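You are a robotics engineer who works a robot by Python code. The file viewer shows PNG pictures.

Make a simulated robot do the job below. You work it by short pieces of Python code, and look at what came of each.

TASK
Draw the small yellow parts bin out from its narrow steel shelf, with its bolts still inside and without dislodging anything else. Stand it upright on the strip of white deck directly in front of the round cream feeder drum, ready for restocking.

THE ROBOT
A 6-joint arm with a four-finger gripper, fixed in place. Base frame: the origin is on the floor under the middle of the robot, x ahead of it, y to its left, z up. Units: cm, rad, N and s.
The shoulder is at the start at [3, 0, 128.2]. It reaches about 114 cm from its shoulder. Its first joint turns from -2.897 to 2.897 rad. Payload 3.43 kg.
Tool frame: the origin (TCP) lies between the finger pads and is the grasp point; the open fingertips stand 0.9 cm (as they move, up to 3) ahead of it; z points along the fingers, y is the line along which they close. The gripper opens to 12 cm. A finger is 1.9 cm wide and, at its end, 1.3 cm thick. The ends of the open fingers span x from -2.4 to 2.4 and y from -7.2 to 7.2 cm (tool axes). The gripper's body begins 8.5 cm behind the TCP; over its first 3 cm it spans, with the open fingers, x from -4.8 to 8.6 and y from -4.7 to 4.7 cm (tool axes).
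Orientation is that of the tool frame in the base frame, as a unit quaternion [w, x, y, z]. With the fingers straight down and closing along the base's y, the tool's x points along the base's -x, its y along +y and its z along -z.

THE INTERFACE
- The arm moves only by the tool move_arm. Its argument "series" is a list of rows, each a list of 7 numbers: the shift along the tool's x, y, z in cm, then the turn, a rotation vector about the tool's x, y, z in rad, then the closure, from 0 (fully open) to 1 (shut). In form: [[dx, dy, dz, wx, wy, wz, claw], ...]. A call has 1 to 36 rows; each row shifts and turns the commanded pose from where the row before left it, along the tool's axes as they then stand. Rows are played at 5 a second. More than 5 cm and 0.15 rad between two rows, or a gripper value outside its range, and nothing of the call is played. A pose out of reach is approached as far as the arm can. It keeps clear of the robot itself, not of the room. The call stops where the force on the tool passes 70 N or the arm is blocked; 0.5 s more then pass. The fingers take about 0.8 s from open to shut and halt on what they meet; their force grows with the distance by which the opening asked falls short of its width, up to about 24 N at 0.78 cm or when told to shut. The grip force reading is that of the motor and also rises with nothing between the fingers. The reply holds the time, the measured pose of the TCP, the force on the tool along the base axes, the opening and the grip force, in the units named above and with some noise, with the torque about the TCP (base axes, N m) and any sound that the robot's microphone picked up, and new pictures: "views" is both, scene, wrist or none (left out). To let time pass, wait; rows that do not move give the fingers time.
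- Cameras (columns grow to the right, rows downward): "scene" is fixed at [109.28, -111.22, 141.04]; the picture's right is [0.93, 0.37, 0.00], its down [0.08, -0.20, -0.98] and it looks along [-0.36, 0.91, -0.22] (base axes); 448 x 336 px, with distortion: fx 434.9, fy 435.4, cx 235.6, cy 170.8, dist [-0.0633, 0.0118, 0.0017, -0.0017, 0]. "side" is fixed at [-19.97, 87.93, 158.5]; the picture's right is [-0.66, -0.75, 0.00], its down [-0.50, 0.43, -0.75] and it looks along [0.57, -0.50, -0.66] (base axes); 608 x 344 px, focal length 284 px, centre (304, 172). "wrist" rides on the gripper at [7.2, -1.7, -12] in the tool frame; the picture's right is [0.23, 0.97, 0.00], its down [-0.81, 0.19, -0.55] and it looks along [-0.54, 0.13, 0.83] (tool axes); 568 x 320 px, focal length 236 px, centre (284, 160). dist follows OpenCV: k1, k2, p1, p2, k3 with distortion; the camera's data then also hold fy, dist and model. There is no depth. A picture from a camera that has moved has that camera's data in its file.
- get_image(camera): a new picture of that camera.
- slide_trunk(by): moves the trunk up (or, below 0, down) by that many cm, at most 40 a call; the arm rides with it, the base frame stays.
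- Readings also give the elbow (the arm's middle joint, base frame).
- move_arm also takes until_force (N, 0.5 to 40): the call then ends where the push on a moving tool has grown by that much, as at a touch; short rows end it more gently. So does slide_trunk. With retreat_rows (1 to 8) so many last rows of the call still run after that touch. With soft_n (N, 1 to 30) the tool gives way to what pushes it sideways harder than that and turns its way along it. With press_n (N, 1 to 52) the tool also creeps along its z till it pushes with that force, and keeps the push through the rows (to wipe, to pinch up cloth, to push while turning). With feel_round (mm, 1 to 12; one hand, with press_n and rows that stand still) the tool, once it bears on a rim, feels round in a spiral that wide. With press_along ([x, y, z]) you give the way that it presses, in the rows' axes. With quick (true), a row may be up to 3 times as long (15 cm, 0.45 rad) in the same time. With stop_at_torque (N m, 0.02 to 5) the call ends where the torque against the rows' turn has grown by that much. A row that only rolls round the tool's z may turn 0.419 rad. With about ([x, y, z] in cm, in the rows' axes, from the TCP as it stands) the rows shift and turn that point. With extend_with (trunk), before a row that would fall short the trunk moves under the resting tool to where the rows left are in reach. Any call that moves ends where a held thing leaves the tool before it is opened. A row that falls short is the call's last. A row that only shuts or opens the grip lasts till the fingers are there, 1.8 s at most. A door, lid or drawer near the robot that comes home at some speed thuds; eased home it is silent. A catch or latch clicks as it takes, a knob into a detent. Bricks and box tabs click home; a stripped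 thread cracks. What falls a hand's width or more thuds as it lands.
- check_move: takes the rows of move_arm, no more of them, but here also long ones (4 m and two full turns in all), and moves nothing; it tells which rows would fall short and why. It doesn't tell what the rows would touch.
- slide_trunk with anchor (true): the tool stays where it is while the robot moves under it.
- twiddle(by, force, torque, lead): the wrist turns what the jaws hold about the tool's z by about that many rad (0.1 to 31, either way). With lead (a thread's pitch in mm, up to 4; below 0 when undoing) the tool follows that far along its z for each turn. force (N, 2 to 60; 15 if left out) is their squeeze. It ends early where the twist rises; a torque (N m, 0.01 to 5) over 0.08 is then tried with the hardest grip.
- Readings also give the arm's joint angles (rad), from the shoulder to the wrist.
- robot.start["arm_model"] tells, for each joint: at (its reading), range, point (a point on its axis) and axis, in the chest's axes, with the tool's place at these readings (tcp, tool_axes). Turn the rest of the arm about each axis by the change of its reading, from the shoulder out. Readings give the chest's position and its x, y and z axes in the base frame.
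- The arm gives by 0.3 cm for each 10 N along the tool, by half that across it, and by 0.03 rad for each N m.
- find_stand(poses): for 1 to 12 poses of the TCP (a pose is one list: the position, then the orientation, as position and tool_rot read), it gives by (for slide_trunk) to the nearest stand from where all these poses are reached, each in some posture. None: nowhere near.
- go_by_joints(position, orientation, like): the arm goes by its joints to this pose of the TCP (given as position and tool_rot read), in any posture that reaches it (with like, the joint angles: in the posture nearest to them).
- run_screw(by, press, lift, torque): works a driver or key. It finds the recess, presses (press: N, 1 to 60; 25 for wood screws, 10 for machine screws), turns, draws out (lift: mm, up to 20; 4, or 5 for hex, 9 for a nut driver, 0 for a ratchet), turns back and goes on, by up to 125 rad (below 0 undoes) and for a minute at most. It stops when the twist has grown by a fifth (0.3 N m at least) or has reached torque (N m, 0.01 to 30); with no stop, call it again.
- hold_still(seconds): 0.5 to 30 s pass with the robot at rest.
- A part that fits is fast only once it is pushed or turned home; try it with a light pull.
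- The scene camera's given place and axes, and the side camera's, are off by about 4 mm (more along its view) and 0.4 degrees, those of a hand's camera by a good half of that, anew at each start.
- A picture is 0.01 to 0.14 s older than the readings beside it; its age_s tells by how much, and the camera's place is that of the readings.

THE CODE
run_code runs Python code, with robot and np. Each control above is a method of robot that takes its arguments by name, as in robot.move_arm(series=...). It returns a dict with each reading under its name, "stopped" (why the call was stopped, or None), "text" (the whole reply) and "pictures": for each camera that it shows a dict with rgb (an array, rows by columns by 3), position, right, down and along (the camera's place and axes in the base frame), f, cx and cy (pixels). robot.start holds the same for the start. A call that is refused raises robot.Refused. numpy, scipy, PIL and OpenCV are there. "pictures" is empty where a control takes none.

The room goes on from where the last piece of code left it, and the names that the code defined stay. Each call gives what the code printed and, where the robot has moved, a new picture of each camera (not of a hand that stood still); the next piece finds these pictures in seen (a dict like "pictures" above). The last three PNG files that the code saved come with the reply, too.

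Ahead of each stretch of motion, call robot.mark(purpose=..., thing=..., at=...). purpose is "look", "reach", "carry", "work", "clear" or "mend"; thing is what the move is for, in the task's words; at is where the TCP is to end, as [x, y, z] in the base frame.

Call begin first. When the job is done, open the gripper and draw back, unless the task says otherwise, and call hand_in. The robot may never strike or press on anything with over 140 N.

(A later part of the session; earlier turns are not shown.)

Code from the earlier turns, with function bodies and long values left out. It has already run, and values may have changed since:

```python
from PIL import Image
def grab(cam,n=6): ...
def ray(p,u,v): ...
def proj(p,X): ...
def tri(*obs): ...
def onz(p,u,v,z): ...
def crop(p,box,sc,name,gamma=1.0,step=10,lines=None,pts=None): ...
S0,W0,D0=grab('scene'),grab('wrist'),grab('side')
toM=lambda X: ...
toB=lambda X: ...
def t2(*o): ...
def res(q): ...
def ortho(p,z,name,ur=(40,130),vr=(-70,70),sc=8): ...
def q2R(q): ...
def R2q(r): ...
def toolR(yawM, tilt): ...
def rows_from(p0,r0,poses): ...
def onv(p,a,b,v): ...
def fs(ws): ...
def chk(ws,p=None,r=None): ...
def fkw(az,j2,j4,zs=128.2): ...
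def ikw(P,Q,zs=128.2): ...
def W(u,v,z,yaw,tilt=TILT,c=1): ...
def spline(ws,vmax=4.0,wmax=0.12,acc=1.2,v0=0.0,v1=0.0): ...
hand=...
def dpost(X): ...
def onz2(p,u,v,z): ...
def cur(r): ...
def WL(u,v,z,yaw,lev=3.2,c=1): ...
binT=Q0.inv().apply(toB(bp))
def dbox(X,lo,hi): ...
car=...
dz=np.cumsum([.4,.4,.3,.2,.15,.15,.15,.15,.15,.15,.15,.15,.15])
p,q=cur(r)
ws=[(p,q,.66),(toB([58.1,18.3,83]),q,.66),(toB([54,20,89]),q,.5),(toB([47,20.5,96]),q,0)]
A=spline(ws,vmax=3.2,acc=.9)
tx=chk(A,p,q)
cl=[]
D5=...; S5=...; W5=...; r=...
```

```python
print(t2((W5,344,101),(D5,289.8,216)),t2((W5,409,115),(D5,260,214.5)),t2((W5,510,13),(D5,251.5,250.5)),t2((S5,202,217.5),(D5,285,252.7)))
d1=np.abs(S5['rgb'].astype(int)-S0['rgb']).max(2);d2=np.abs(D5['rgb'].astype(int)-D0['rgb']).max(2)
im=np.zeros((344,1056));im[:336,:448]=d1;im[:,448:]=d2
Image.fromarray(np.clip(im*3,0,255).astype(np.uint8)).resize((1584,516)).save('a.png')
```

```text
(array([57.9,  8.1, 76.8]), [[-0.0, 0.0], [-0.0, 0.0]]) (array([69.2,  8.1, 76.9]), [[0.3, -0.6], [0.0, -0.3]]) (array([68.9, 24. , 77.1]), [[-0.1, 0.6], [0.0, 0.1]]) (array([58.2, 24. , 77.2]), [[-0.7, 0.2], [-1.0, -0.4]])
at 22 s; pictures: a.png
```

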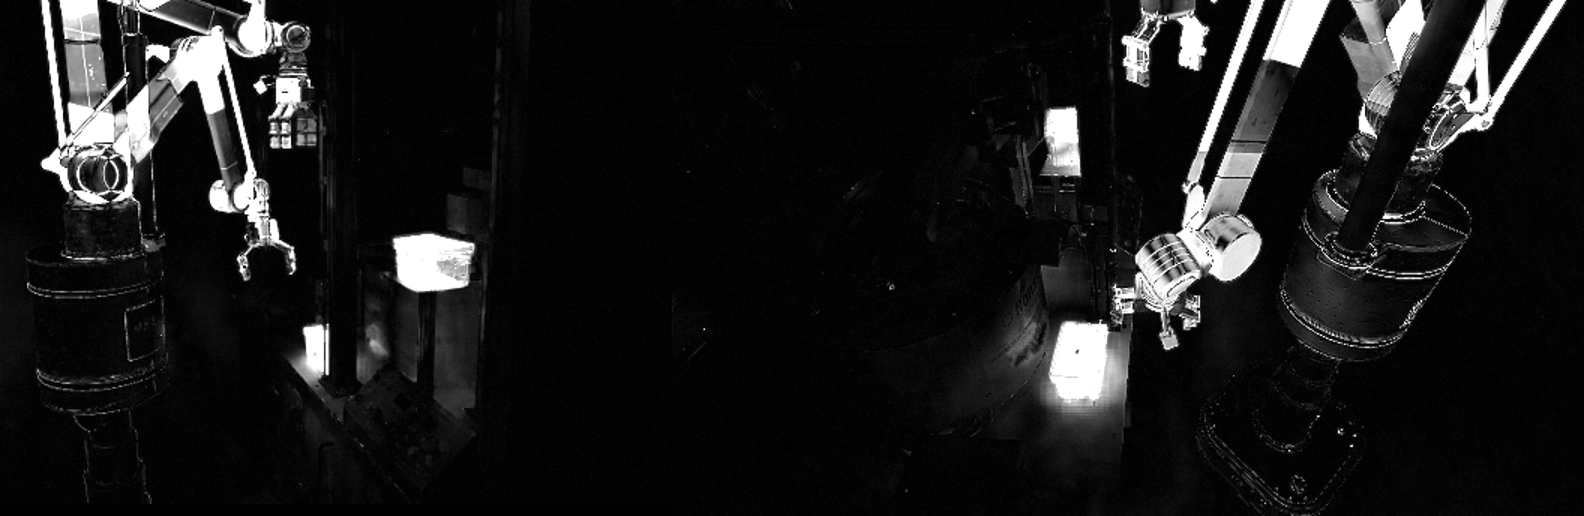

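Request:
hand_in()

```text
Handed in.
```

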